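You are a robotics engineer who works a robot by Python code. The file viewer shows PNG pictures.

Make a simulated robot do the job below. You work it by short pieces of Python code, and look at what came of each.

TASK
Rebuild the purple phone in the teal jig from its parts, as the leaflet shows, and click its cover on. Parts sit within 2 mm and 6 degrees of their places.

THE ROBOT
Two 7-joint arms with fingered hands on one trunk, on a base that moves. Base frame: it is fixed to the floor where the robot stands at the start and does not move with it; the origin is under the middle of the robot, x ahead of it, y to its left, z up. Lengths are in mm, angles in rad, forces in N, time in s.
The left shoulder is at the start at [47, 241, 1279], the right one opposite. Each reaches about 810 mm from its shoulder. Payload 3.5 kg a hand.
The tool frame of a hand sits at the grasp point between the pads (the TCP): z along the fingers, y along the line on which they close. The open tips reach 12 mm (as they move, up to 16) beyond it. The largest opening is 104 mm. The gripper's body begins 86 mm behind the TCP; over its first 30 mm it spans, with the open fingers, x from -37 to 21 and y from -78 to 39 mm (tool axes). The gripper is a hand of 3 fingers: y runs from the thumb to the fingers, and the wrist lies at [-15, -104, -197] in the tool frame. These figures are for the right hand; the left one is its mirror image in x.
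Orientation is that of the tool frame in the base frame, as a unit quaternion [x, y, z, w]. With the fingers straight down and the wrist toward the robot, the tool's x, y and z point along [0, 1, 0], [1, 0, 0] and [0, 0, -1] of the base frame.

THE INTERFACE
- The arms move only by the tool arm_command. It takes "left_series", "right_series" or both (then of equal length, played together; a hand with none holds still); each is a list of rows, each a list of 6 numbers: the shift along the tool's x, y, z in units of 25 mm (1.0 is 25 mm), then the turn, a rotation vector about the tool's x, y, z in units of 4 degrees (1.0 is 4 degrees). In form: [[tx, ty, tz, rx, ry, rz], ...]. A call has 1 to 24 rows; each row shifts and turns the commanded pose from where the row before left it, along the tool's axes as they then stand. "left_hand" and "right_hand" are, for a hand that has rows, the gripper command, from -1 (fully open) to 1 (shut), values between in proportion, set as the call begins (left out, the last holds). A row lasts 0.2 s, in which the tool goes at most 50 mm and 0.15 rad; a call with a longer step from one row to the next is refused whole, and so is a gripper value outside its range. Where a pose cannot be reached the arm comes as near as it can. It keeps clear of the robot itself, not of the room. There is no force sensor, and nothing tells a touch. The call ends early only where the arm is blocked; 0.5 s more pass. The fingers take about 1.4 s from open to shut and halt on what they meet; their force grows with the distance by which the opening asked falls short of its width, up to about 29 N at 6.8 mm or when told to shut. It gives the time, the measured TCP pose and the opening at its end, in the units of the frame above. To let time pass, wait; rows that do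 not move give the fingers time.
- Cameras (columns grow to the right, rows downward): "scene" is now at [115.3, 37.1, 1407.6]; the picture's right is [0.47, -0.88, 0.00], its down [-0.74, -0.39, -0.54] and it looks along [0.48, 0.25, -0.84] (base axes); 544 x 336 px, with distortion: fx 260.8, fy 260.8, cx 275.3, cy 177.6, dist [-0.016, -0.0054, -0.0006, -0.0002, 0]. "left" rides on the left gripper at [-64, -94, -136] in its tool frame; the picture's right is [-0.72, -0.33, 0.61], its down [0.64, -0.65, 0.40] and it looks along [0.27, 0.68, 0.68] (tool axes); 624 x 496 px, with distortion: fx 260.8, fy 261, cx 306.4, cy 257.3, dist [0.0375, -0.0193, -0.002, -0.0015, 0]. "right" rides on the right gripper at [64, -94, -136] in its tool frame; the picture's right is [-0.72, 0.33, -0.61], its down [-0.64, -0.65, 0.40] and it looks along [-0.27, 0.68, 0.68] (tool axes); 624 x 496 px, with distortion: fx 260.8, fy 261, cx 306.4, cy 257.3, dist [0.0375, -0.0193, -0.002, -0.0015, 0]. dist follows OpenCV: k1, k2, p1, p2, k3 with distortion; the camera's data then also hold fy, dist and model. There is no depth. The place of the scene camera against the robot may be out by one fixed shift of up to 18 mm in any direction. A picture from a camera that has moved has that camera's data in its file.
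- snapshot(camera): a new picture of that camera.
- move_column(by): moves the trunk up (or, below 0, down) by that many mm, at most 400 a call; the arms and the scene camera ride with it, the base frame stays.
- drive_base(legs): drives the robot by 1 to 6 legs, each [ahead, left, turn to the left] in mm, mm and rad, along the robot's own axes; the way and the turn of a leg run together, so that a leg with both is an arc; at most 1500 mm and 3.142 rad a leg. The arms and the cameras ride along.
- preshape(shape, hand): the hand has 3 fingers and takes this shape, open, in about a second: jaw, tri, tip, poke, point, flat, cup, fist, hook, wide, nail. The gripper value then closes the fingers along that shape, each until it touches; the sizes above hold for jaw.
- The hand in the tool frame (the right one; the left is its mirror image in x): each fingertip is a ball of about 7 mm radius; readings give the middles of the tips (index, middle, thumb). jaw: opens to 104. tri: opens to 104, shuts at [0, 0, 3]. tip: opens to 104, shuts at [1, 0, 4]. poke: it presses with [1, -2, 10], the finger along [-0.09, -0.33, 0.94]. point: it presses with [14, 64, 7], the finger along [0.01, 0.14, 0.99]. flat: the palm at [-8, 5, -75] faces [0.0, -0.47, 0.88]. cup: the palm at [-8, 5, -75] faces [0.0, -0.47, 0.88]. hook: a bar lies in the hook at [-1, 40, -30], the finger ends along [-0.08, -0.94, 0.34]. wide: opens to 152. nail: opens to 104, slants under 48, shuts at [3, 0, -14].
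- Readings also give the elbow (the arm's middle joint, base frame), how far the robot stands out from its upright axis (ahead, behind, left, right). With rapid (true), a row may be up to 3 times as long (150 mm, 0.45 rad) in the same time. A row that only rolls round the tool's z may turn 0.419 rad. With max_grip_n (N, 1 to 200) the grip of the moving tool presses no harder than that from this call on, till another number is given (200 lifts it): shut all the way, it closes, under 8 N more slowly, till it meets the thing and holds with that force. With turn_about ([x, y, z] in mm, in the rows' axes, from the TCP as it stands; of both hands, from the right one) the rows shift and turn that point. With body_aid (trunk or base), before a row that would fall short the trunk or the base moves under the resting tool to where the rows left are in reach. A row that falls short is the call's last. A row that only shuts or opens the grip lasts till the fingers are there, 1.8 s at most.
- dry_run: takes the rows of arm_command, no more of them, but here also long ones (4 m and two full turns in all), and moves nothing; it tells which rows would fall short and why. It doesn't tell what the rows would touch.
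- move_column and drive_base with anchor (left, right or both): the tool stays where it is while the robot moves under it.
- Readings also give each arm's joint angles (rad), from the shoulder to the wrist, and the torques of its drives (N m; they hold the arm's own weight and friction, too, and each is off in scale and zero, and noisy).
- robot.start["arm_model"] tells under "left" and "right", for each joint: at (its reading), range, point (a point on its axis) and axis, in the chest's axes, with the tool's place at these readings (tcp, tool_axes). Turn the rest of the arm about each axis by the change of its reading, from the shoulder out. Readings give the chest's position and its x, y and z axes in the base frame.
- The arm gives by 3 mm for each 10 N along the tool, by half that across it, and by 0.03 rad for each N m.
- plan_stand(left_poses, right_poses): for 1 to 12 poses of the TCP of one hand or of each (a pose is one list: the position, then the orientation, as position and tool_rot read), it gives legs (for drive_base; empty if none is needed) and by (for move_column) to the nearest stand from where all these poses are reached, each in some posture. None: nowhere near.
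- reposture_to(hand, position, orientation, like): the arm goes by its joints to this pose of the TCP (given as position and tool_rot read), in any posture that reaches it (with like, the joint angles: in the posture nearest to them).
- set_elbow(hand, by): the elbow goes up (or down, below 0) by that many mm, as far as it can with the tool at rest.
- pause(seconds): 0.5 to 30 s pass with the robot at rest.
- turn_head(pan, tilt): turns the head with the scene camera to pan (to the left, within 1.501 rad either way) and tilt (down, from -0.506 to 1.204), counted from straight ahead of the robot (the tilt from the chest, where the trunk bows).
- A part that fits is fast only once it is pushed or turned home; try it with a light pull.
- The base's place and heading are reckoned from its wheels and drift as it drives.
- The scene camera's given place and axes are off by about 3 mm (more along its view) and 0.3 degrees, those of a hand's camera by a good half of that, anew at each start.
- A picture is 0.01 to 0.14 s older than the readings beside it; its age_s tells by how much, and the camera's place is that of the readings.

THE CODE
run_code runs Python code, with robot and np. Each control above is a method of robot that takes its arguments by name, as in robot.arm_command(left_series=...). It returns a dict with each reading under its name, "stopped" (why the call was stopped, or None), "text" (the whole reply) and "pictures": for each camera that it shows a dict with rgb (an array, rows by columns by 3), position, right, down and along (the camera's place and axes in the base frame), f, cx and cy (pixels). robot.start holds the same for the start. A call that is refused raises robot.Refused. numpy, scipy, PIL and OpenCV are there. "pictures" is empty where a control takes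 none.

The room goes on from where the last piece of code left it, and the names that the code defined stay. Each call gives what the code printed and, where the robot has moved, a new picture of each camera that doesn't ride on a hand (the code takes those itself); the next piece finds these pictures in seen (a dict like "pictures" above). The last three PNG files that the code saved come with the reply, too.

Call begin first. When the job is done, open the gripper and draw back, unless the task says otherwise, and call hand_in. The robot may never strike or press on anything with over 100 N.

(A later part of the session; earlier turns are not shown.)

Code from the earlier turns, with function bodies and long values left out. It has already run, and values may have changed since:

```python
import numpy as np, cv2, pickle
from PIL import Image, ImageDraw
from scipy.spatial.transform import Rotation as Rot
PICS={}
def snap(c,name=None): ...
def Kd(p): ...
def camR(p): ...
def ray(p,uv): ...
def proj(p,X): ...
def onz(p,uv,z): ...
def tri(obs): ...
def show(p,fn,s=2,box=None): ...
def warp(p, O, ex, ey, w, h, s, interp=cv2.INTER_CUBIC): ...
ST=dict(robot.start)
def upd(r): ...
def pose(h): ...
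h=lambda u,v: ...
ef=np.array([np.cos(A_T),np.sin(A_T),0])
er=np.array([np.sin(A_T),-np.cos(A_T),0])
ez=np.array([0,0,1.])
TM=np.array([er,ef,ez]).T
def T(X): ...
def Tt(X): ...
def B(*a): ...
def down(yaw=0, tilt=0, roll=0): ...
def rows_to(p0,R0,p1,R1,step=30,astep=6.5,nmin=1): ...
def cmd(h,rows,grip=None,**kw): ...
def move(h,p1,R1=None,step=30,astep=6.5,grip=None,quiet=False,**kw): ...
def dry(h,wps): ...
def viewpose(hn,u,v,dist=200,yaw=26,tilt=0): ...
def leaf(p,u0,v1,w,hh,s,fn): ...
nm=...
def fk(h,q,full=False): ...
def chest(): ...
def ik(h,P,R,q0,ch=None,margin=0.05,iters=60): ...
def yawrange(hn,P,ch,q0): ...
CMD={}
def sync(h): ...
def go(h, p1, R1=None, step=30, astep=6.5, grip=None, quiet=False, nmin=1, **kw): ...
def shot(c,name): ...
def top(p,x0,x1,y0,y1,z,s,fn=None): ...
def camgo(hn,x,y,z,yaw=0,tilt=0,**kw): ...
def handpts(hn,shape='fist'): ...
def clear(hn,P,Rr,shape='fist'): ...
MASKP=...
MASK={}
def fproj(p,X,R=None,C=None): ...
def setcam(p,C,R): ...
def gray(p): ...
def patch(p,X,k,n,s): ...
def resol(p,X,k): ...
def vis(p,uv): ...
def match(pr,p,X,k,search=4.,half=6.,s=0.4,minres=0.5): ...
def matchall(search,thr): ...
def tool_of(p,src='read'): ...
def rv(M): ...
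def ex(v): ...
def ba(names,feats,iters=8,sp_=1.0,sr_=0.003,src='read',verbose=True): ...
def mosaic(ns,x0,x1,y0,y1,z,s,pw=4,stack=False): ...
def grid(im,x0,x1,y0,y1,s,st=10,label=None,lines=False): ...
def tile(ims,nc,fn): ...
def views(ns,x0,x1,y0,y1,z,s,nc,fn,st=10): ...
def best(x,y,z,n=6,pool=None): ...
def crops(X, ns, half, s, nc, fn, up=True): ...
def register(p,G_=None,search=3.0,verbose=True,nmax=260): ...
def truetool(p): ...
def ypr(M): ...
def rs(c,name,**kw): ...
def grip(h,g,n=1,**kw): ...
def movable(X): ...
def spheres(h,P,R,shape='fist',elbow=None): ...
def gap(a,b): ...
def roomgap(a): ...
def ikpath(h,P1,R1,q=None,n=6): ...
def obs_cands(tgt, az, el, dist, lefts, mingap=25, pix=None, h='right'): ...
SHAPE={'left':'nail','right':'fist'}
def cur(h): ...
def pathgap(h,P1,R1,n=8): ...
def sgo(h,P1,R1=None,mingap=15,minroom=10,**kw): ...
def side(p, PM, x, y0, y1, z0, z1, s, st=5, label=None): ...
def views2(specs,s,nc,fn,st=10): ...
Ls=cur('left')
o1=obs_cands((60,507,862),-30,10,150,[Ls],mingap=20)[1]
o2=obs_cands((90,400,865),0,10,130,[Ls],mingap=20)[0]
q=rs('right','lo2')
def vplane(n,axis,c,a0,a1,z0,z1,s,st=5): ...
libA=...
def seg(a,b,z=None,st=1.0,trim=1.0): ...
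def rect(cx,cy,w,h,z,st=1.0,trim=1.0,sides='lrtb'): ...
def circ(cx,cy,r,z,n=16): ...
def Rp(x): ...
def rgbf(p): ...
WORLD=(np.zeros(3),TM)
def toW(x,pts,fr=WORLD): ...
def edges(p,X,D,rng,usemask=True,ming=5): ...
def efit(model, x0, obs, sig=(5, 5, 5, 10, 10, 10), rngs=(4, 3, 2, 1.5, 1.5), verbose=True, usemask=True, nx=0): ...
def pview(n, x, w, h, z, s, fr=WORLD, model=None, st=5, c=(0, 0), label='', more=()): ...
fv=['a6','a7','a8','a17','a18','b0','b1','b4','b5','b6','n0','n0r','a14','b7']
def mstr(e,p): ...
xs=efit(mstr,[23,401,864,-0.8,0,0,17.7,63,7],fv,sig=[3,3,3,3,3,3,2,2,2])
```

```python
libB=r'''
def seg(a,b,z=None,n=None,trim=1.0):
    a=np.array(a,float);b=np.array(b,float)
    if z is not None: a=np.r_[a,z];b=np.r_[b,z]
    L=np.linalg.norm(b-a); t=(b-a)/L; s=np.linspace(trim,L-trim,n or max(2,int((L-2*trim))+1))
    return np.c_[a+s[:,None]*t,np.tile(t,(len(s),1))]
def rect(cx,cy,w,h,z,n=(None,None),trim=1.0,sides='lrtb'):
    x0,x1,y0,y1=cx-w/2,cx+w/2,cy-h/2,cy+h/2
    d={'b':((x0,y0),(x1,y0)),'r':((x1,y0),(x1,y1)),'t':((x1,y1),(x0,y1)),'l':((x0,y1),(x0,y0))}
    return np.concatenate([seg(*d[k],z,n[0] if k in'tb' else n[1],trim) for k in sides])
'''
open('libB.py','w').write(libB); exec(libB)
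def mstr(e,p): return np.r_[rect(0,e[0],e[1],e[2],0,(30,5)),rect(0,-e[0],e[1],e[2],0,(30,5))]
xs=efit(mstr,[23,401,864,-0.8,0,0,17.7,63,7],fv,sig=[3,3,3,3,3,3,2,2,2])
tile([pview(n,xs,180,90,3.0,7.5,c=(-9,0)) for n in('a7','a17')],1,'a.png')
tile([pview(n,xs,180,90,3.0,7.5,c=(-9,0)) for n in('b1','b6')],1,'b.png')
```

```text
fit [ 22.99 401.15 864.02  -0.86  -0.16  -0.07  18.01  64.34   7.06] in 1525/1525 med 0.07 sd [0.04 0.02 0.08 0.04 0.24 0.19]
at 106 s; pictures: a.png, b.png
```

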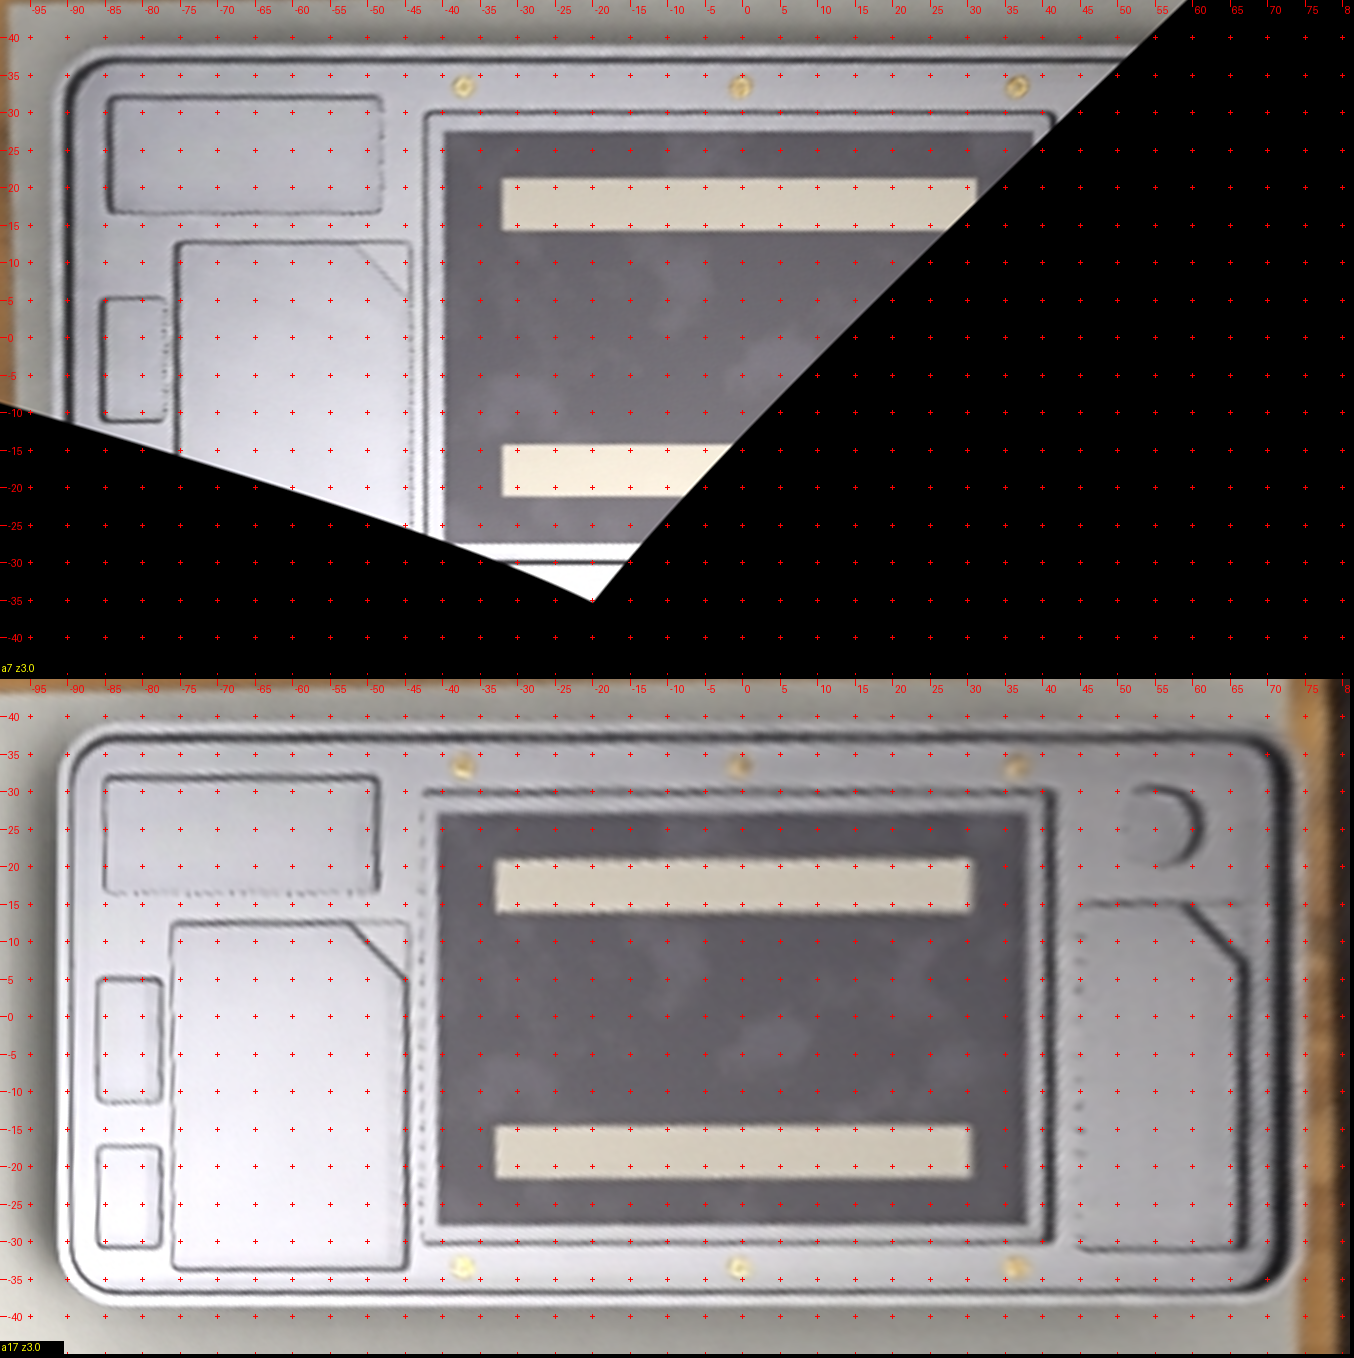

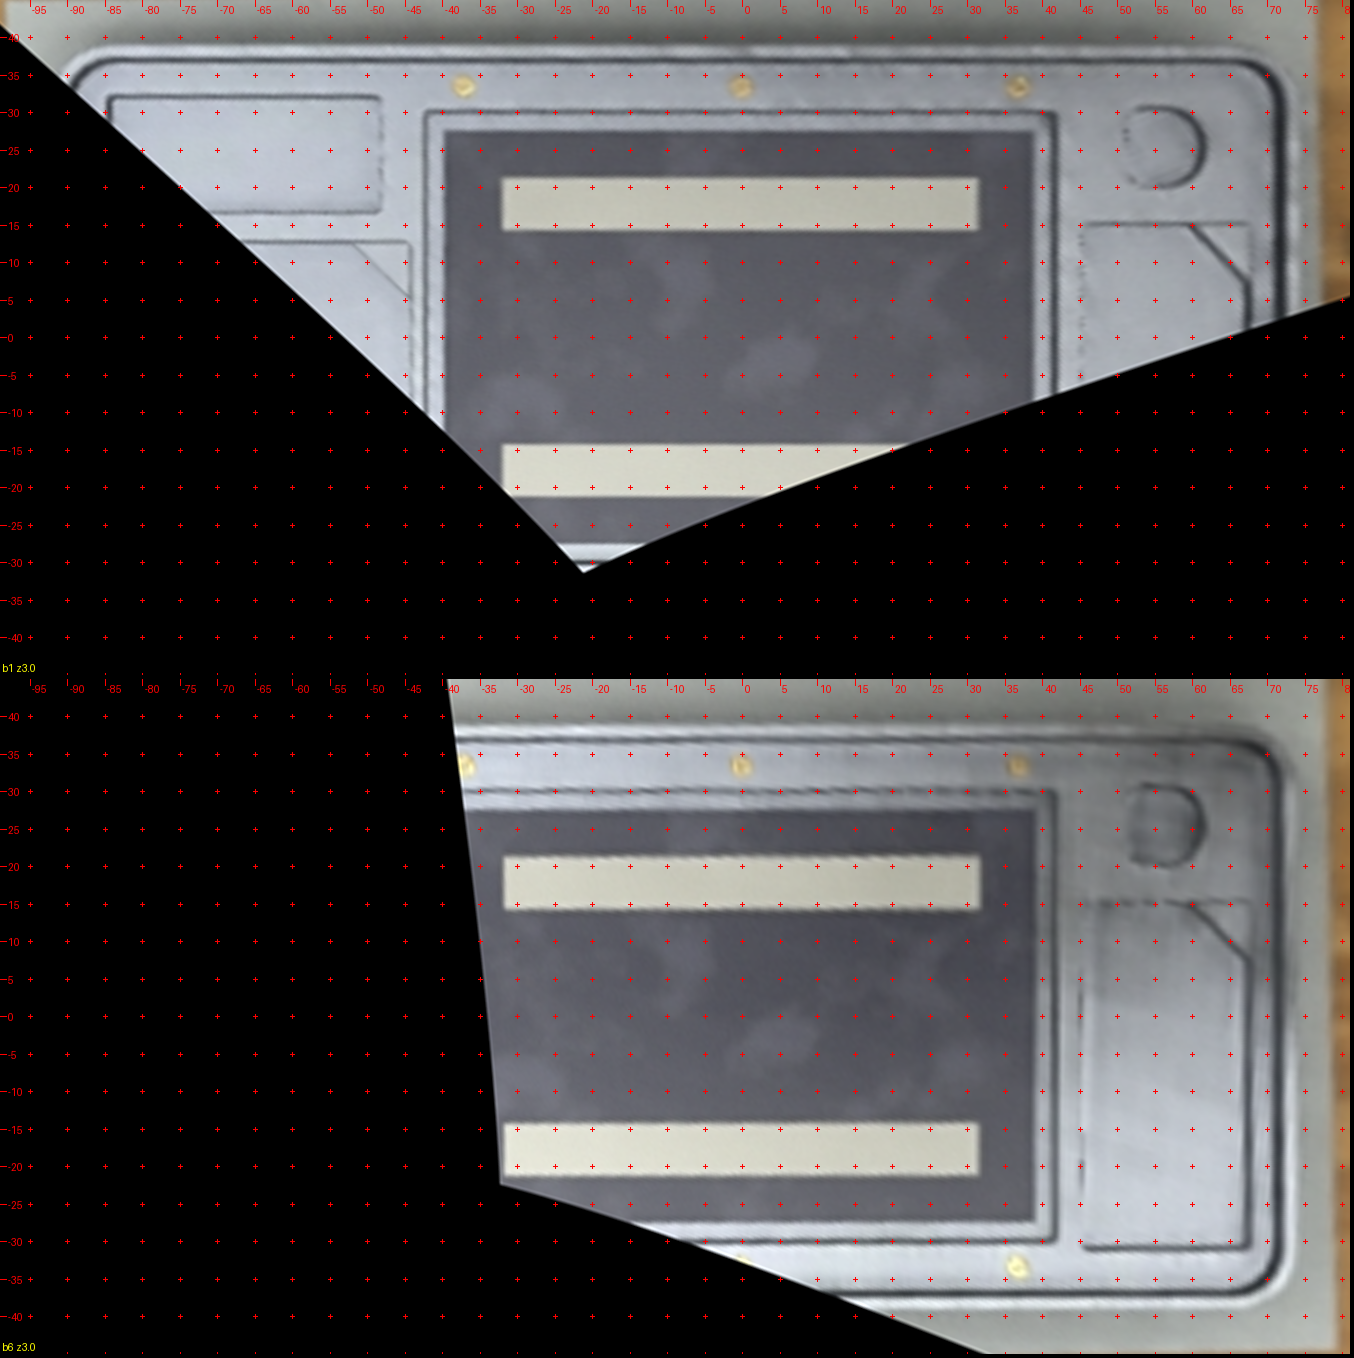

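```python
libC=r'''
CNT=[0]
TRUE={}
def look(h='left',tag='v',verbose=False,nmax=160):
    CNT[0]+=1; n=f'{tag}{CNT[0]}'; p=rs(h,n,verbose=verbose,nmax=nmax); TRUE[h]=truetool(p)
    if p['nreg']<15: print('weak registration',n,p['nreg'])
    return n
OFF={'left':(np.zeros(3),np.zeros(3)),'right':(np.zeros(3),np.zeros(3))}
def servo(P,R,h='left',tol=0.25,atol=0.2,n=5,first=True,step=15,verbose=True,gain=1.0,**kw):
    P=np.array(P,float)
    if first: go(h,P-OFF[h][0],Rot.from_rotvec(-OFF[h][1])*R,quiet=True,step=step,**kw)
    for i in range(n+1):
        nm=look(h); Pt,Mt=TRUE[h]; e=Tt(Pt)-P; er_=rv(Mt@R.as_matrix().T)
        OFF[h]=(Tt(Pt-CMD[h][0]),rv(Mt@CMD[h][1].as_matrix().T))
        if verbose: print(nm,'err',e,np.degrees(Tt(er_)),'n',PICS[nm]['nreg'])
        if (np.abs(e).max()<tol and np.degrees(np.abs(er_).max())<atol) or i==n: break
        go(h,Tt(CMD[h][0])-gain*e,Rot.from_rotvec(-gain*er_)*CMD[h][1],quiet=True,step=step,nmin=2)
    return nm
def g_of(w): return 1-2*w/104.
'''
open('libC.py','w').write(libC); exec(libC)
MASKP['left']=[(0,515),(30,485),(290,415),(400,380),(460,385),(505,415),(595,470),(635,490),(700,560),(740,700),(760,860),(690,860),(395,680),(290,805),(175,905),(145,992),(0,992)]
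MASKF=MASK['left'].copy()
for n in PICS:
    if PICS[n]['cam']=='left' and 'mask' not in PICS[n]: PICS[n]['mask']=MASKF
m=np.ones((496,624),np.uint8); cv2.fillPoly(m,[(np.array(MASKP['left'])/2).astype(np.int32)],0); m[:3]=0;m[-3:]=0;m[:,:3]=0;m[:,-3:]=0; MASK['left']=m
xF=xs[:6].copy(); xF[:3]=Tt(toW(xs,np.array([[-9.1,0,-2.0]]))[0]); xF[4:]=0; print(xF)
sgo('right',Tt(CMD['right'][0])+[95,0,10])
r=upd(robot.preshape(shape='jaw',hand='left'))
sgo('left',(-100,410,1000),down(-0.86))
sgo('left',(14,402,920),down(-0.86),grip=g_of(92))
nm=servo((16.4,401.3,900),down(-0.86))
print(ST['left_fingertips'],ST['left_grip_width'])
nr=look('right',verbose=True)
show(PICS[nm],'a.png',2); show(PICS[nr],'b.png',2)
```

```text
[ 13.9  401.28 862.01  -0.86   0.     0.  ]
right at [161.6 472.1 953.1] err [0.7 0.6 2.5] rot err [ 0.19 -0.   -0.19] w 0.0
Traceback (most recent call last):
  File "code33", line 31, in <module>
    sgo('left',(-100,410,1000),down(-0.86))
    ~~~^^^^^^^^^^^^^^^^^^^^^^^^^^^^^^^^^^^^
RuntimeError: left hand would fall short: row 4, 5 (row 4: joint 4 at its end (1 is at the shoulder); short by 9.0 mm and 0.0 rad; another posture of the arm reaches the last pose; with body_aid the robot looks for a place from which the rows are in reach)
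left fingertips at the last pose, as now bent (base frame): [[434.0, 204.0, 998.0], [424.0, 219.0, 997.0], [318.0, 183.0, 999.0]]
at 108 s; pictures: scene
```

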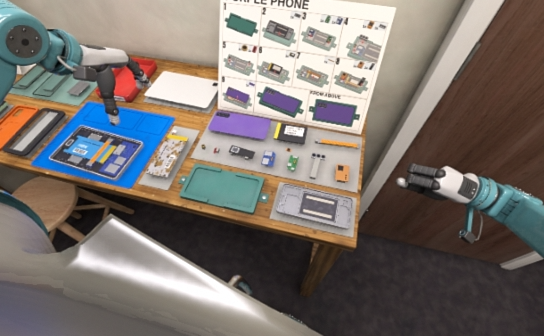

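```python
sgo('left',(-200,470,960),down(-0.86))
sgo('left',(14,402,930),down(-0.86),grip=g_of(92))
nm=servo((16.4,401.3,900),down(-0.86))
print(ST['left_fingertips'],ST['left_grip_width'])
nr=look('right',verbose=True)
show(PICS[nm],'a.png',2); show(PICS[nr],'b.png',2)
```

```text
left at [-203.6  469.6  961.7] err [-3.6 -0.4  1.7] rot err [-0.32  0.04  0.23] w 97.1
left at [ 12.4 403.8 930.6] err [-1.6  1.8  0.6] rot err [-0.32  0.04  0.23] w 89.5
v1 err [-2.23  1.23  0.39] [-0.27 -0.11  0.12] n 99
v2 err [0.15 1.08 0.15] [0.16 0.01 0.16] n 96
v3 err [ 0.49 -0.06  0.17] [ 0.16 -0.01  0.14] n 95
v4 err [ 0.52 -0.05  0.23] [-0.24 -0.1  -0.26] n 97
v5 err [-0.31 -0.63 -0.8 ] [-0.17 -0.07 -0.16] n 97
v6 err [-0.5  -0.38  0.08] [0.32 0.03 0.32] n 97
[[-6.0, 53.0, 4.2], [10.9, 53.7, 3.3], [-0.2, -54.0, 2.8]] 89.5
reg right: 26/26 med 0.16 tcp [160.8  471.49 951.68] vs read [ 0.5  0.2 -0.3] ypr [ 97.25 -58.84 -35.01]
at 117 s; pictures: scene, a.png, b.png
```

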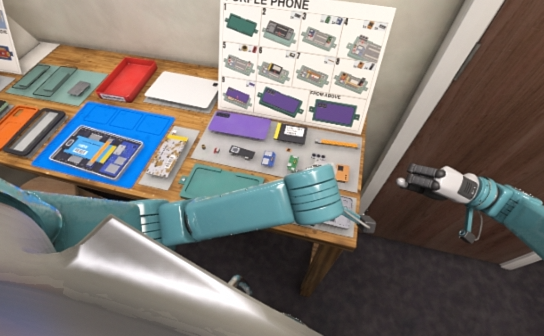

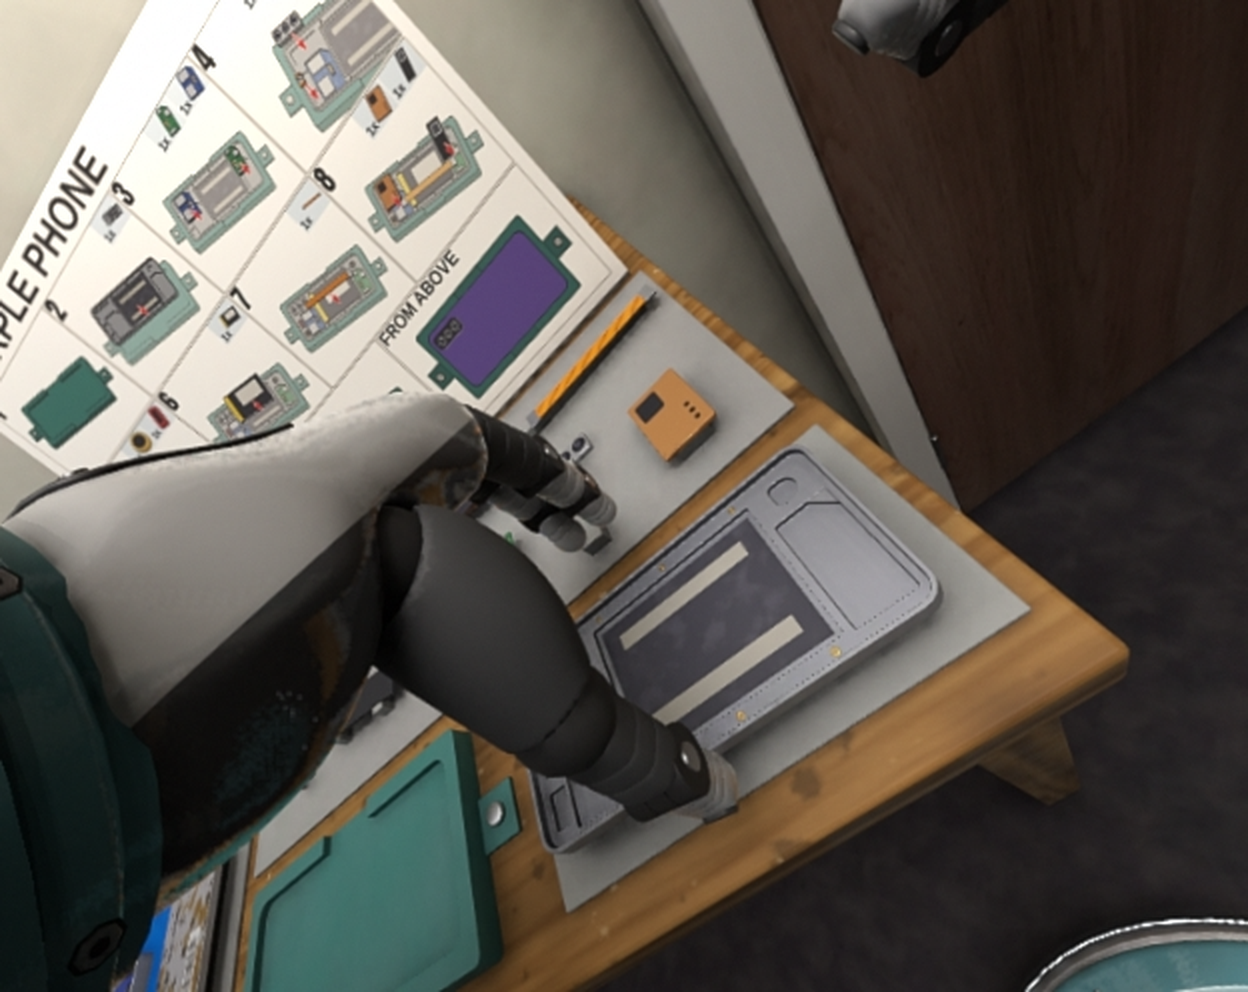

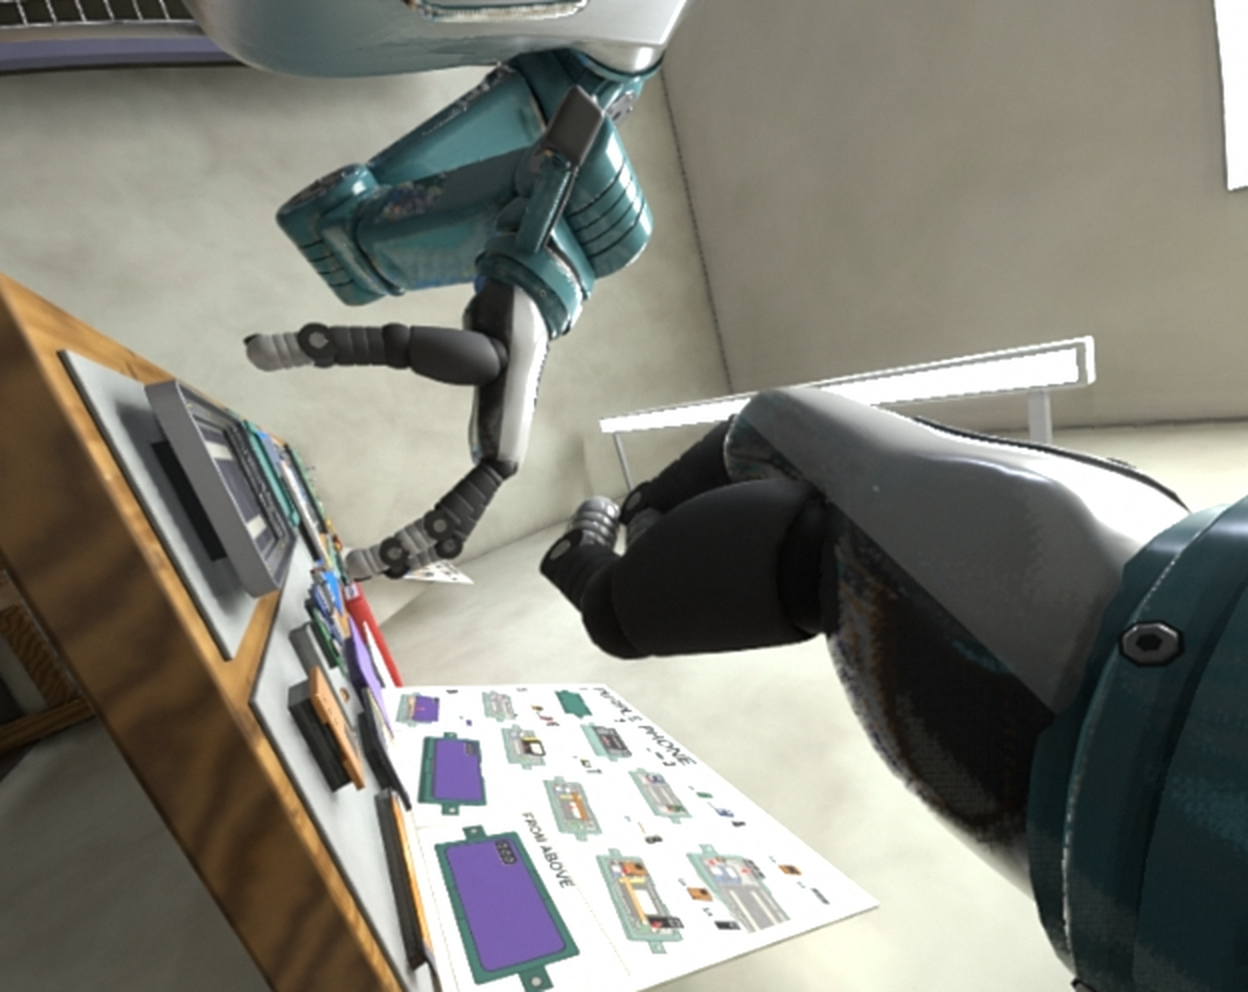

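```python
def path(h,wps,step=15,astep=6.5,grip=None,**kw):
    p0,R0=CMD[h]; rows=[]
    for P,R,nm in wps:
        P=B(P); rows+=rows_to(p0,R0,P,R,step,astep,nm); p0,R0=P,R
    r=cmd(h,rows,grip,**kw); CMD[h]=(p0,R0)
    if 'short' in r['text']: print('!!',r['text'][:400])
    return r
P0=Tt(CMD['left'][0]); R0=CMD['left'][1]
def err():
    nm=look(nmax=100); Pt,Mt=TRUE['left']; return np.r_[Tt(Pt-CMD['left'][0]),np.degrees(Tt(rv(Mt@CMD['left'][1].as_matrix().T)))]
print('vertical')
for d in[(0,0,0),(0,0,0),(0.5,0,0),(0.5,0.5,0),(-0.5,-0.5,0)]:
    path('left',[(P0+d+[0,0,12],R0,2),(P0+d,R0,3)]); print(d,err(),ST['left_joint angles'])
print('wide')
for d in[(0,0,0),(0,0,0),(0.5,0,0),(0.5,0.5,0),(-0.5,-0.5,0)]:
    path('left',[(P0+d+[5,5,12],Rot.from_rotvec([.02,.02,.02])*R0,2),(P0+d+[0,0,12],R0,2),(P0+d,R0,3)]); print(d,err(),ST['left_joint angles'])
print('small steps x')
for i in range(5):
    path('left',[(P0+[0.3*i-0.2,-0.5,0],R0,2)]); print(err())
```

```text
vertical
(0, 0, 0) [-1.52  1.57 -0.21 -0.1  -0.2   0.31] [0.375, 0.257, -0.913, 2.065, -0.201, -1.768, 1.094]
(0, 0, 0) [-2.27  1.09  0.47 -0.07 -0.22  0.32] [0.372, 0.257, -0.909, 2.07, -0.204, -1.77, 1.089]
(0.5, 0, 0) [-2.3   1.07  0.55 -0.06 -0.19  0.34] [0.368, 0.253, -0.908, 2.068, -0.208, -1.77, 1.086]
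(0.5, 0.5, 0) [-2.38  1.62  1.48 -0.03 -0.28  0.3 ] [0.382, 0.26, -0.916, 2.07, -0.195, -1.775, 1.098]
(-0.5, -0.5, 0) [-1.24  0.79  0.88 -0.08 -0.23  0.3 ] [0.375, 0.258, -0.916, 2.072, -0.202, -1.777, 1.094]
wide
(0, 0, 0) [-1.13  0.63  0.06 -0.13  0.02  0.35] [0.374, 0.251, -0.913, 2.066, -0.206, -1.775, 1.089]
(0, 0, 0) [-1.82  0.97  0.15  0.02 -0.05  0.28] [0.37, 0.251, -0.908, 2.068, -0.211, -1.772, 1.084]
(0.5, 0, 0) [-0.45  1.79  0.69  0.05 -0.17  0.19] [0.382, 0.253, -0.918, 2.065, -0.202, -1.773, 1.094]
(0.5, 0.5, 0) [-1.74  0.73  0.21 -0.26 -0.14  0.04] [0.375, 0.255, -0.909, 2.068, -0.197, -1.772, 1.086]
(-0.5, -0.5, 0) [-2.49  1.05  0.19 -0.17  0.04  0.47] [0.368, 0.253, -0.906, 2.072, -0.208, -1.777, 1.084]
small steps x
[-2.9   1.03 -0.05 -0.18  0.05  0.47]
[-2.25  1.23  0.09 -0.19  0.04  0.49]
[-2.39  1.28  0.11 -0.18  0.05  0.48]
[-1.97  1.4   0.44 -0.19  0.05  0.49]
[-2.13  1.47  0.5  -0.17  0.04  0.48]
at 135 s; pictures: scene
```

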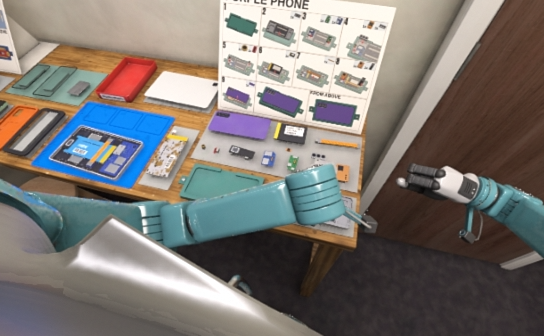

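```python
libD=r'''
def servo(P,R,h='left',tol=(0.3,0.3,0.3),atol=0.35,n=8,first=True,step=12,verbose=True,**kw):
    P=np.array(P,float)
    if first: go(h,P-OFF[h][0],Rot.from_rotvec(-OFF[h][1])*R,quiet=True,step=step,**kw)
    for i in range(n+1):
        nm=look(h,nmax=120); Pt,Mt=TRUE[h]; e=Tt(Pt)-P; er_=rv(Mt@R.as_matrix().T)
        OFF[h]=(Tt(Pt-CMD[h][0]),rv(Mt@CMD[h][1].as_matrix().T))
        ok=(np.abs(e)<tol).all() and np.degrees(np.abs(er_).max())<atol
        if verbose>1 or (verbose and (ok or i==n)): print(nm,'it',i,'err',e,np.degrees(Tt(er_)),'n',PICS[nm]['nreg'])
        if ok or i==n: break
        if np.abs(e).max()>4: print('large error, stop',e); break
        rr=0.6*er_ if np.degrees(np.abs(er_).max())>=atol else 0*er_
        go(h,Tt(CMD[h][0])-0.85*e,Rot.from_rotvec(-rr)*CMD[h][1],quiet=True,step=step)
    return nm
def rel(d,h='left',step=8,**kw):
    return go(h,Tt(CMD[h][0])+np.array(d,float),CMD[h][1],quiet=True,step=step,**kw)
def path(h,wps,step=15,astep=6.5,grip=None,**kw):
    p0,R0=CMD[h]; rows=[]
    for P,R,nm in wps:
        P=B(P); rows+=rows_to(p0,R0,P,R,step,astep,nm); p0,R0=P,R
    r=cmd(h,rows,grip,**kw); CMD[h]=(p0,R0)
    if 'short' in r['text']: print('!!',r['text'][:400])
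    return r
def copycam(c,src,tag='r'):
    CNT[0]+=1; n=f'{tag}{CNT[0]}'; q=shot(c,n); setcam(q,PICS[src]['position'],camR(PICS[src])); return n
'''
open('libD.py','w').write(libD); exec(libD)
Rg=down(-0.86)
nm=servo((16.4,401.5,882),Rg,tol=(0.6,0.6,0.6))
nm=servo((16.4,401.5,871),Rg,verbose=2)
grip('left',g_of(81),2); print(ST['left_grip_width'],ST['left_fingertips'])
n1=look(verbose=True); r1=look('right')
grip('left',1.0,1,max_grip_n=12); grip('left',None,3); print(ST['left_grip_width'],ST['left_fingertips'])
n2=look(verbose=True); r2=look('right')
tile([side(PICS[r1],truetool(PICS[n1]),0,-65,65,-25,25,9),side(PICS[r2],truetool(PICS[n2]),0,-65,65,-25,25,9)],1,'a.png')
def mstrF(): return np.r_[rect(9.1,18.01,64.34,7.06,2.0,(30,5)),rect(9.1,-18.01,64.34,7.06,2.0,(30,5))]
MF=mstrF()
efit(MF,xF,[n1]); efit(MF,xF,[n2]);
```

```text
v29 it 6 err [ 0.08 -0.41  0.08] [ 0.09 -0.05 -0.07] n 62
v30 it 0 err [-0.81 -0.61 -1.45] [ 0.05  0.07 -0.07] n 61
v31 it 1 err [ 0.43 -0.36 -0.  ] [ 0.08 -0.02 -0.05] n 61
v32 it 2 err [0.35 0.58 0.03] [ 0.07 -0.02 -0.05] n 65
v33 it 3 err [0.21 0.71 0.03] [ 0.08 -0.01 -0.05] n 65
v34 it 4 err [ 0.4  -0.49  0.13] [ 0.07 -0.01 -0.05] n 62
v35 it 5 err [ 0.45 -0.68  0.09] [ 0.07 -0.02 -0.05] n 63
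v36 it 6 err [-0.72  0.02  0.18] [ 0.07 -0.01 -0.04] n 59
v37 it 7 err [0.07 0.18 0.1 ] [ 0.05 -0.04 -0.05] n 61
78.4 [[-6.0, 46.7, 3.8], [9.9, 48.0, 4.1], [-0.2, -47.5, 3.0]]
reg left: 91/97 med 0.08 tcp [ 16.63 401.73 871.13] vs read [ 0.4  0.8 -0.8] ypr [-0.91 -0.08 -0.02]
73.4 [[-6.4, 45.1, 4.2], [11.4, 45.4, 3.7], [0.1, -42.4, 2.9]]
reg left: 92/100 med 0.08 tcp [ 16.34 402.51 871.35] vs read [ 0.1  0.1 -1.5] ypr [-0.91 -0.04 -0.  ]
fit [ 13.88 401.17 861.96  -0.93  -0.02  -0.12] in 33/33 med 0.04 sd [0.68 2.63 3.95 0.64 2.32 2.87]
fit [ 13.6  403.1  863.11  -0.44  -0.4   -0.2 ] in 33/33 med 0.04 sd [0.69 2.68 3.94 0.63 2.26 2.84]
at 145 s; pictures: scene, a.png
```

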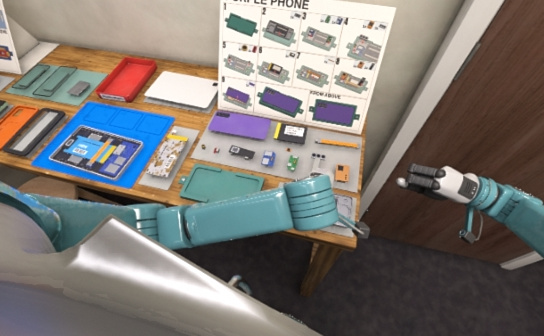

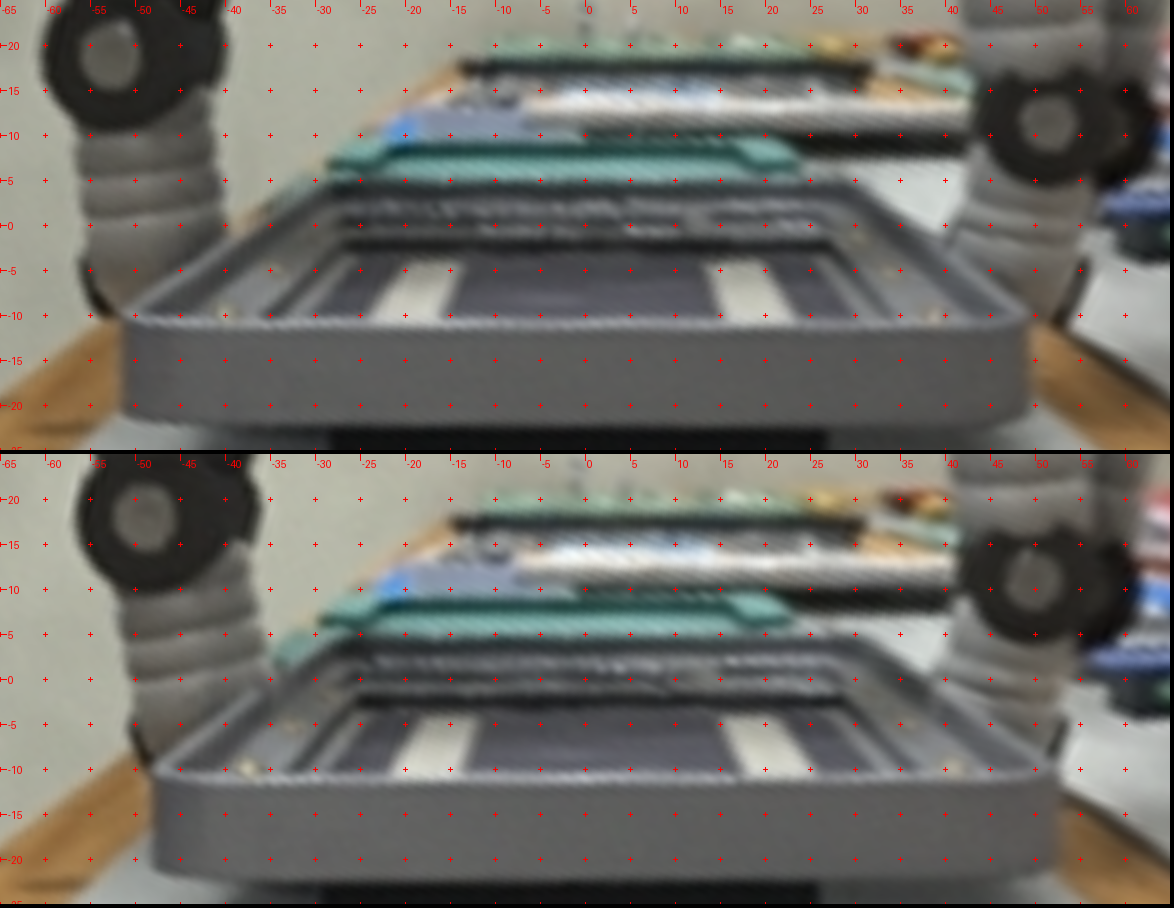

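```python
rel((0,0,10),step=3); rel((0,0,30),step=8)
n3=look(verbose=True); r3=look('right'); print(ST['left_grip_width'])
tile([side(PICS[r3],truetool(PICS[n3]),0,-65,65,-25,35,9)],1,'a.png')
def jm(e,p): 
    return np.r_[seg((-74,e[1]),(-22,e[1]),0,20),seg((22,e[1]),(74,e[1]),0,20),seg((-74,-e[1]),(-22,-e[1]),0,20),seg((22,-e[1]),(74,-e[1]),0,20),seg((e[0],-40),(e[0],-14),0,12),seg((e[0],14),(e[0],40),0,12),seg((-e[0],-40),(-e[0],-14),0,12),seg((-e[0],14),(-e[0],40),0,12)]
xj=efit(jm,[-208.4,398.9,861.7,0.1,0,0,91.2,48.4],['a9','a10','a11','a12','a13','a20','a21','a22'],sig=[2,2,2,2,.1,.1,2,2],rngs=(2,1.5,1.2))
tile([pview(n,xj,200,110,0,6.5,st=5) for n in('a21','a20')],1,'b.png')
tile([pview(n,xj,50,30,z,14,st=2,c=(0,40)) for n in('a11','a13','a9') for z in(0,-4)],2,'c.png')
```

```text
reg left: 93/100 med 0.08 tcp [ 15.56 403.53 911.11] vs read [ 0.7  0.1 -0.2] ypr [-0.97 -0.16 -0.03]
73.4
fit [-208.5   398.84  861.94    0.09   -0.02   -0.05   91.05   48.46] in 599/599 med 0.07 sd [0.05 0.03 0.1  0.03 0.08 0.06]
at 147 s; pictures: scene, a.png, b.png, c.png
```

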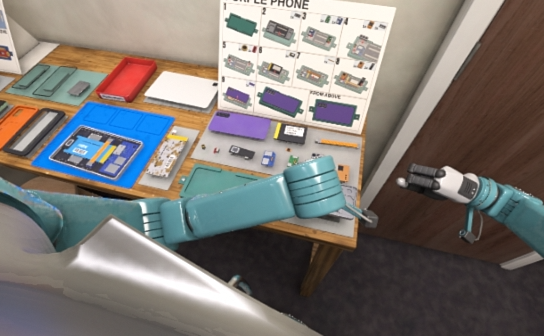

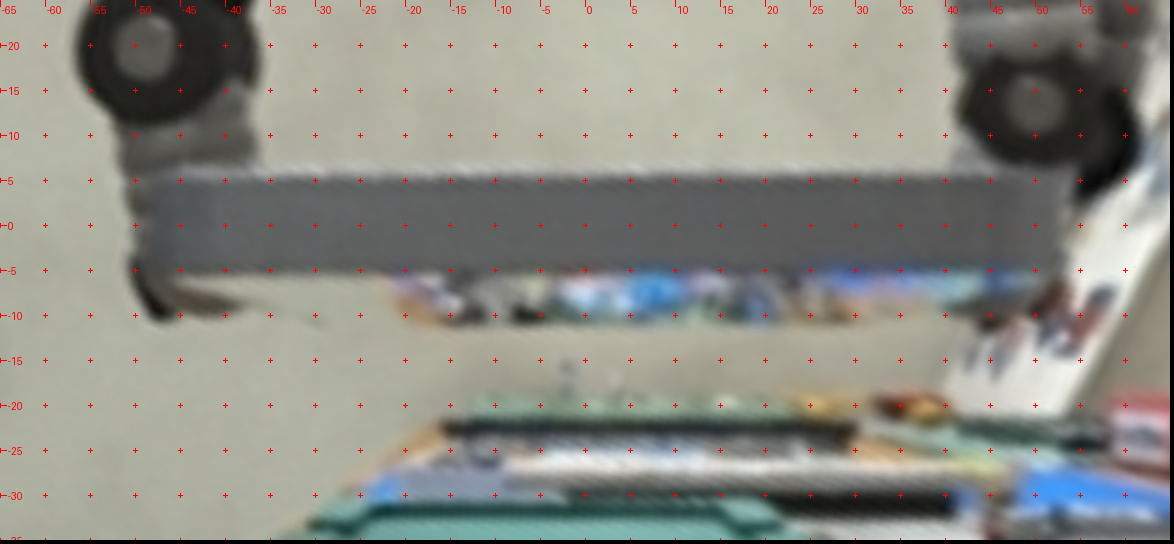

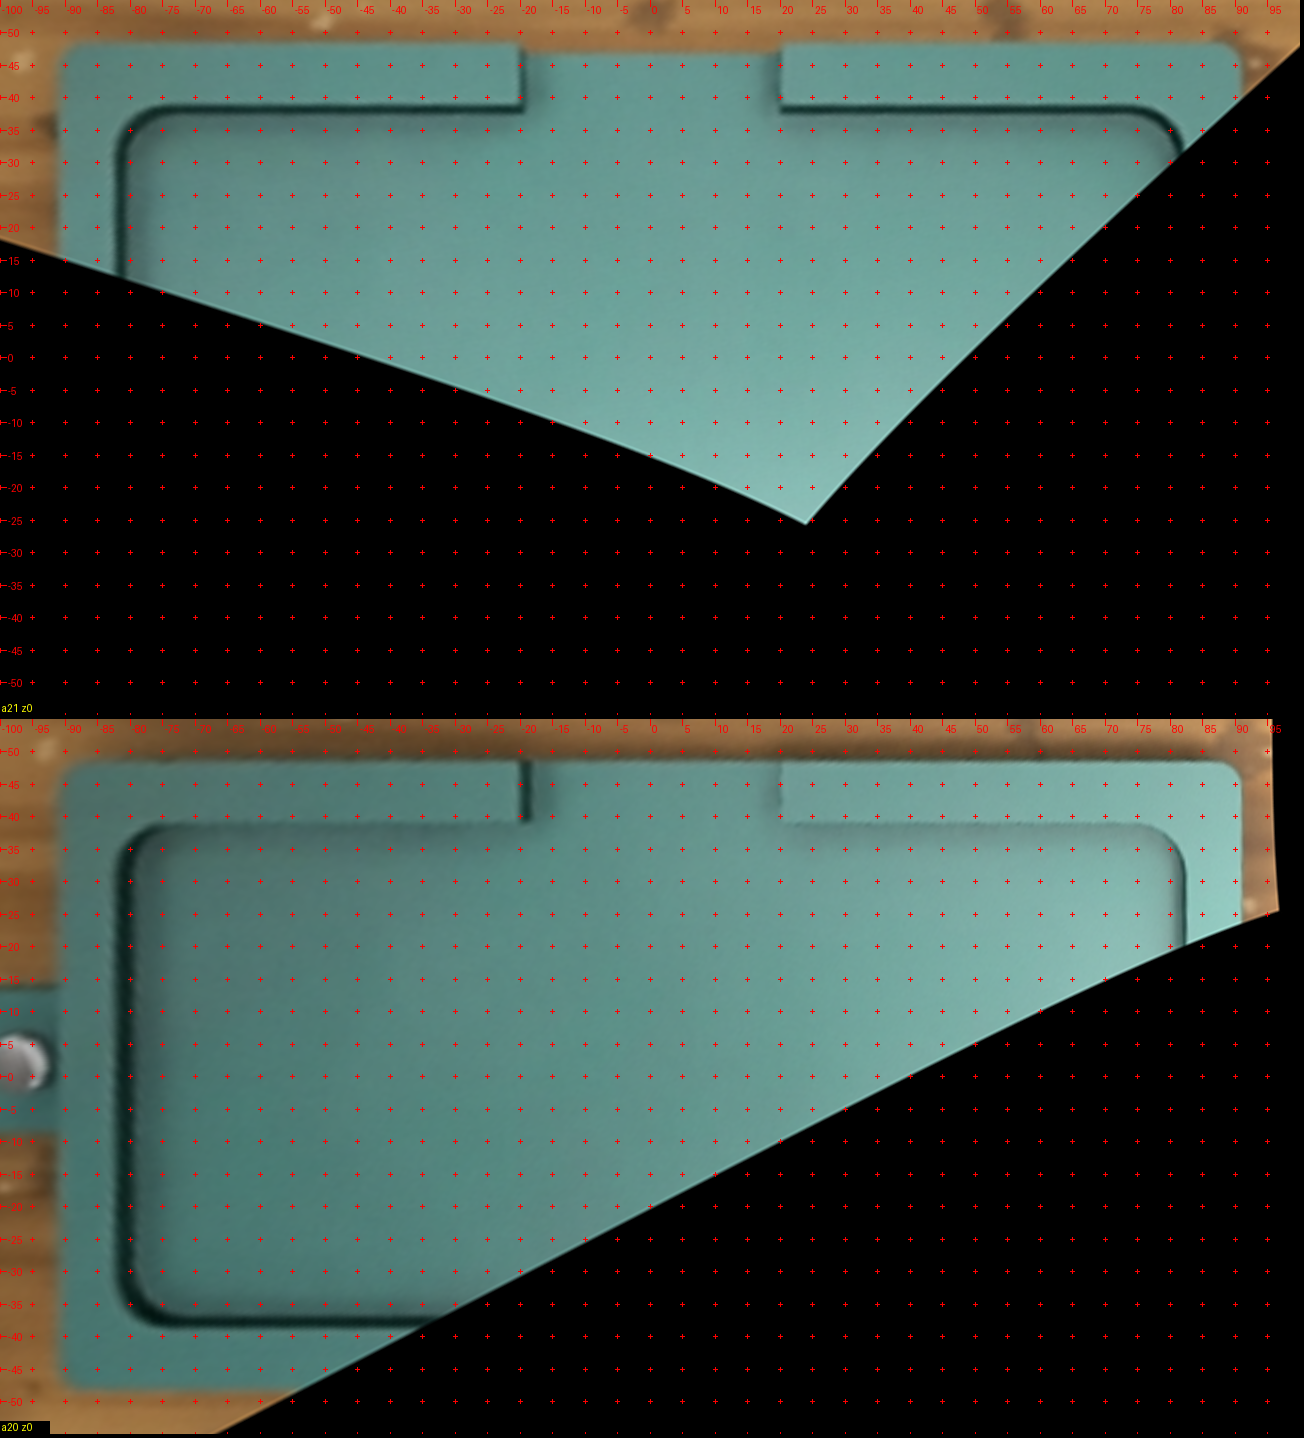

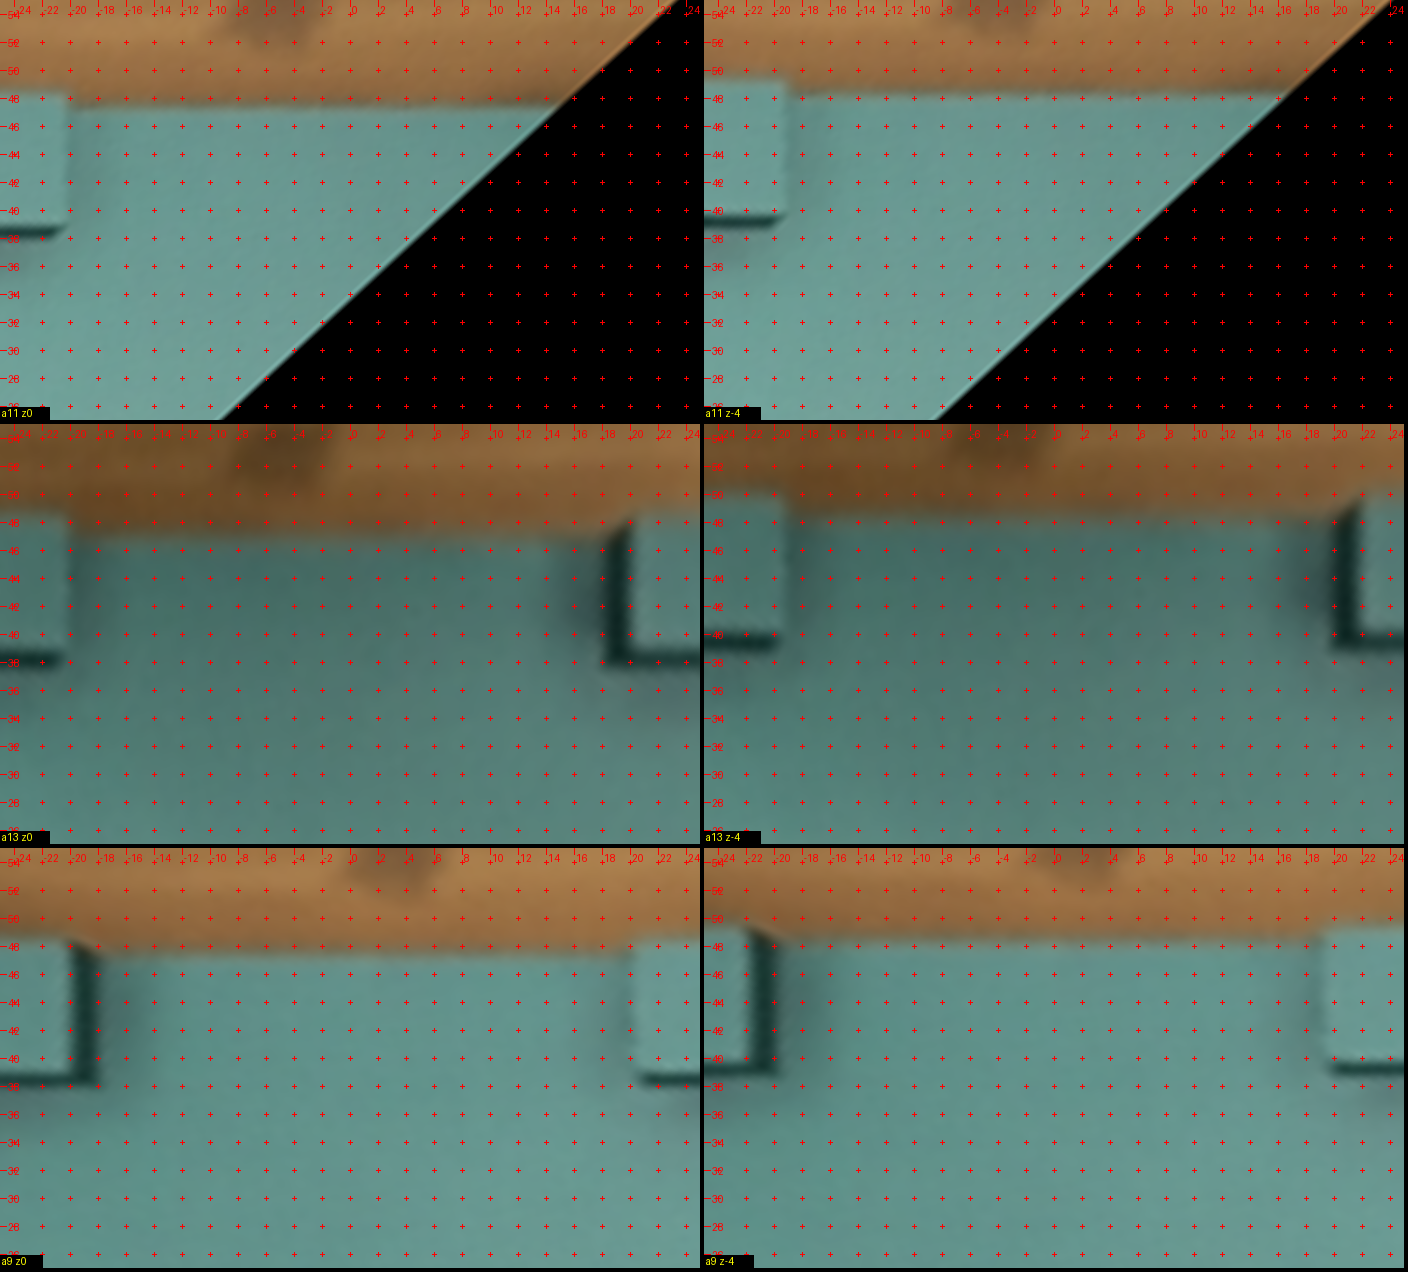

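```python
XJ=np.array([-208.5,398.84,861.94,0.09,0,0])
go('left',(-205,398,905),down(0),step=20)
SHAPE['left']='jaw'
Ls=cur('left'); Ls2=spheres('left',B(-135,400,865),down(0),'jaw',np.array(ST['left_elbow']))
for az,el,dist in[(0,20,220),(0,30,220),(0,40,220),(-15,25,220),(15,25,220),(0,30,260),(15,35,200),(30,35,200)]:
    o=obs_cands((-208,400,870),az,el,dist,[Ls],mingap=25); print(az,el,dist,len(o))
    for c in o[:3]: print('   ',c[:5],c[6],ypr(c[5].as_matrix()),round(gap(spheres('right',B(c[4]),c[5]),Ls2)))
```

```text
left at [-208.3  398.9  906.1] err [-3.3  0.9  1.1] rot err [-0.14  0.18 -0.05] w 71.4
0 20 220 2
    (36, 65, 34, (110, 110), array([-115.85,  531.04,  917.35])) [ 1.2  -0.15 -1.91  0.87 -2.46 -0.26 -2.91] [ 74.73 -34.54 -23.09] 18
    (42, 55, 17, (200, 110), array([-120.23,  519.47,  893.73])) [ 1.32 -0.26 -2.16  0.82 -2.55 -0.23 -2.69] [ 84.4  -21.75 -27.01] 2
0 30 220 6
    (39, 39, 69, (110, 110), array([-136.58,  526.89,  951.88])) [ 1.29 -0.16 -1.87  1.03 -2.65 -0.05 -2.89] [ 84.01 -25.52 -34.62] 18
    (42, 29, 48, (100, 250), array([-149.36,  504.36,  927.12])) [ 1.25 -0.32 -2.11  0.57 -2.65 -0.57 -2.13] [ 72.33 -37.42   1.3 ] -5
    (46, 60, 47, (110, 110), array([-119.56,  531.68,  922.4 ])) [ 1.37 -0.22 -2.06  0.93 -2.4  -0.06 -2.72] [ 74.26 -23.44 -21.55] 18
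0 40 220 3
    (49, 34, 77, (110, 110), array([-143.41,  529.83,  952.94])) [ 1.52 -0.32 -2.14  0.98 -2.21  0.05 -2.92] [ 83.09 -14.57 -31.24] 20
    (84, 48, 35, (120, 380), array([-148.24,  494.68,  910.01])) [ 1.25 -0.29 -2.22  0.69 -2.21 -0.39 -1.67] [ 33.89 -20.78  44.78] -15
    (98, 63, 16, (120, 380), array([-132.66,  489.45,  891.44])) [ 1.22 -0.2  -2.1   0.86 -1.97 -0.17 -1.83] [18.92 -9.   50.36] -6
-15 25 220 6
    (38, 37, 51, (100, 250), array([-127.45,  481.87,  936.33])) [ 1.01  0.   -1.63  1.15 -2.47 -0.14 -2.92] [ 63.76 -44.21  -5.72] -14
    (42, 25, 38, (120, 380), array([-153.34,  458.08,  958.18])) [ 1.09 -0.13 -1.92  0.86 -2.35 -0.69 -2.51] [ 65.16 -57.55  14.78] -20
    (49, 36, 17, (190, 230), array([-130.78,  460.5 ,  890.86])) [ 1.26 -0.14 -2.06  1.03 -2.36 -0.2  -2.51] [ 66.46 -30.74   2.65] -27
15 25 220 0
0 30 260 25
    (21, 38, 99, (100, 250), array([-139.45,  480.3 ,  989.97])) [ 1.41 -0.14 -2.05  0.98 -2.61 -0.59 -2.67] [ 96.51 -39.29 -26.51] 17
    (22, 28, 98, (100, 250), array([-148.66,  459.55, 1005.91])) [ 1.43 -0.11 -2.02  1.07 -2.68 -0.61 -2.86] [109.39 -35.31 -40.35] 13
    (26, 28, 98, (120, 380), array([-156.07,  432.55, 1003.04])) [ 1.31 -0.32 -2.13  0.55 -2.69 -1.13 -2.33] [105.85 -51.41 -13.56] 7
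15 35 200 0
30 35 200 0
at 150 s; pictures: scene
```

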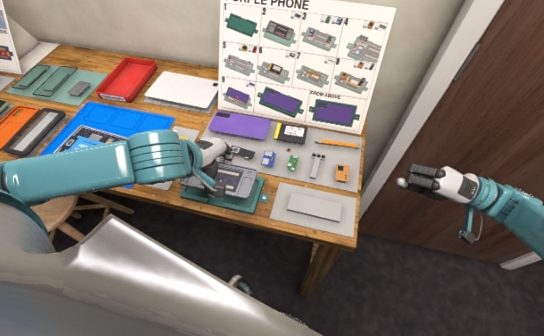

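```python
o=obs_cands((-208,400,870),0,30,220,[Ls],mingap=25)[0]
OBS1=(o[4],o[5])
sgo('right',(20,520,980),o[5])
sgo('right',*OBS1)
n4=look(verbose=True); r4=look('right',verbose=True); print(ST['left_grip_width'],ST['left_fingertips'])
FLIP=np.diag([-1.,1,-1])
def tf(n):
    P,M=truetool(PICS[n]); return (P,M@FLIP)   # hand frame with x right, y ahead, z up at yaw 0
MF2=np.r_[MF,rect(9.1,0,80.4,56,1.95,(30,25))]
hF=efit(MF,[-2.5,1.2,-9,0.3,0,0],[(n4,tf(n4)),(r4,tf(n4))],usemask=False)
show(PICS[n4],'a.png',2); show(PICS[r4],'b.png',2)
tile([pview(n,hF,180,90,2,6,tf(n4),MF2) for n in(n4,r4)],1,'c.png')
```

```text
right at [ 20.6 518.6 982.9] err [ 0.6 -1.4  2.9] rot err [0.21 0.01 0.27] w 0.0
right at [-135.6  527.   954. ] err [0.9 0.1 2.1] rot err [ 0.17  0.23 -0.02] w 0.0
reg left: 68/74 med 0.12 tcp [-206.9   399.04  905.88] vs read [-0.3 -0.6 -0.9] ypr [-0.04 -0.03 -0.17]
reg right: 63/67 med 0.10 tcp [-135.85  527.01  954.08] vs read [-0.2 -0.   0.1] ypr [ 83.98 -25.76 -34.7 ]
71.9 [[-6.3, 44.3, 3.3], [11.4, 45.4, 3.7], [-1.4, -42.5, 3.1]]
fit [ -2.93   1.97 -10.39   0.5    0.64  -0.64] in 235/267 med 0.14 sd [0.17 0.04 0.11 0.11 0.28 0.27]
at 154 s; pictures: scene, a.png, b.png, c.png
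```

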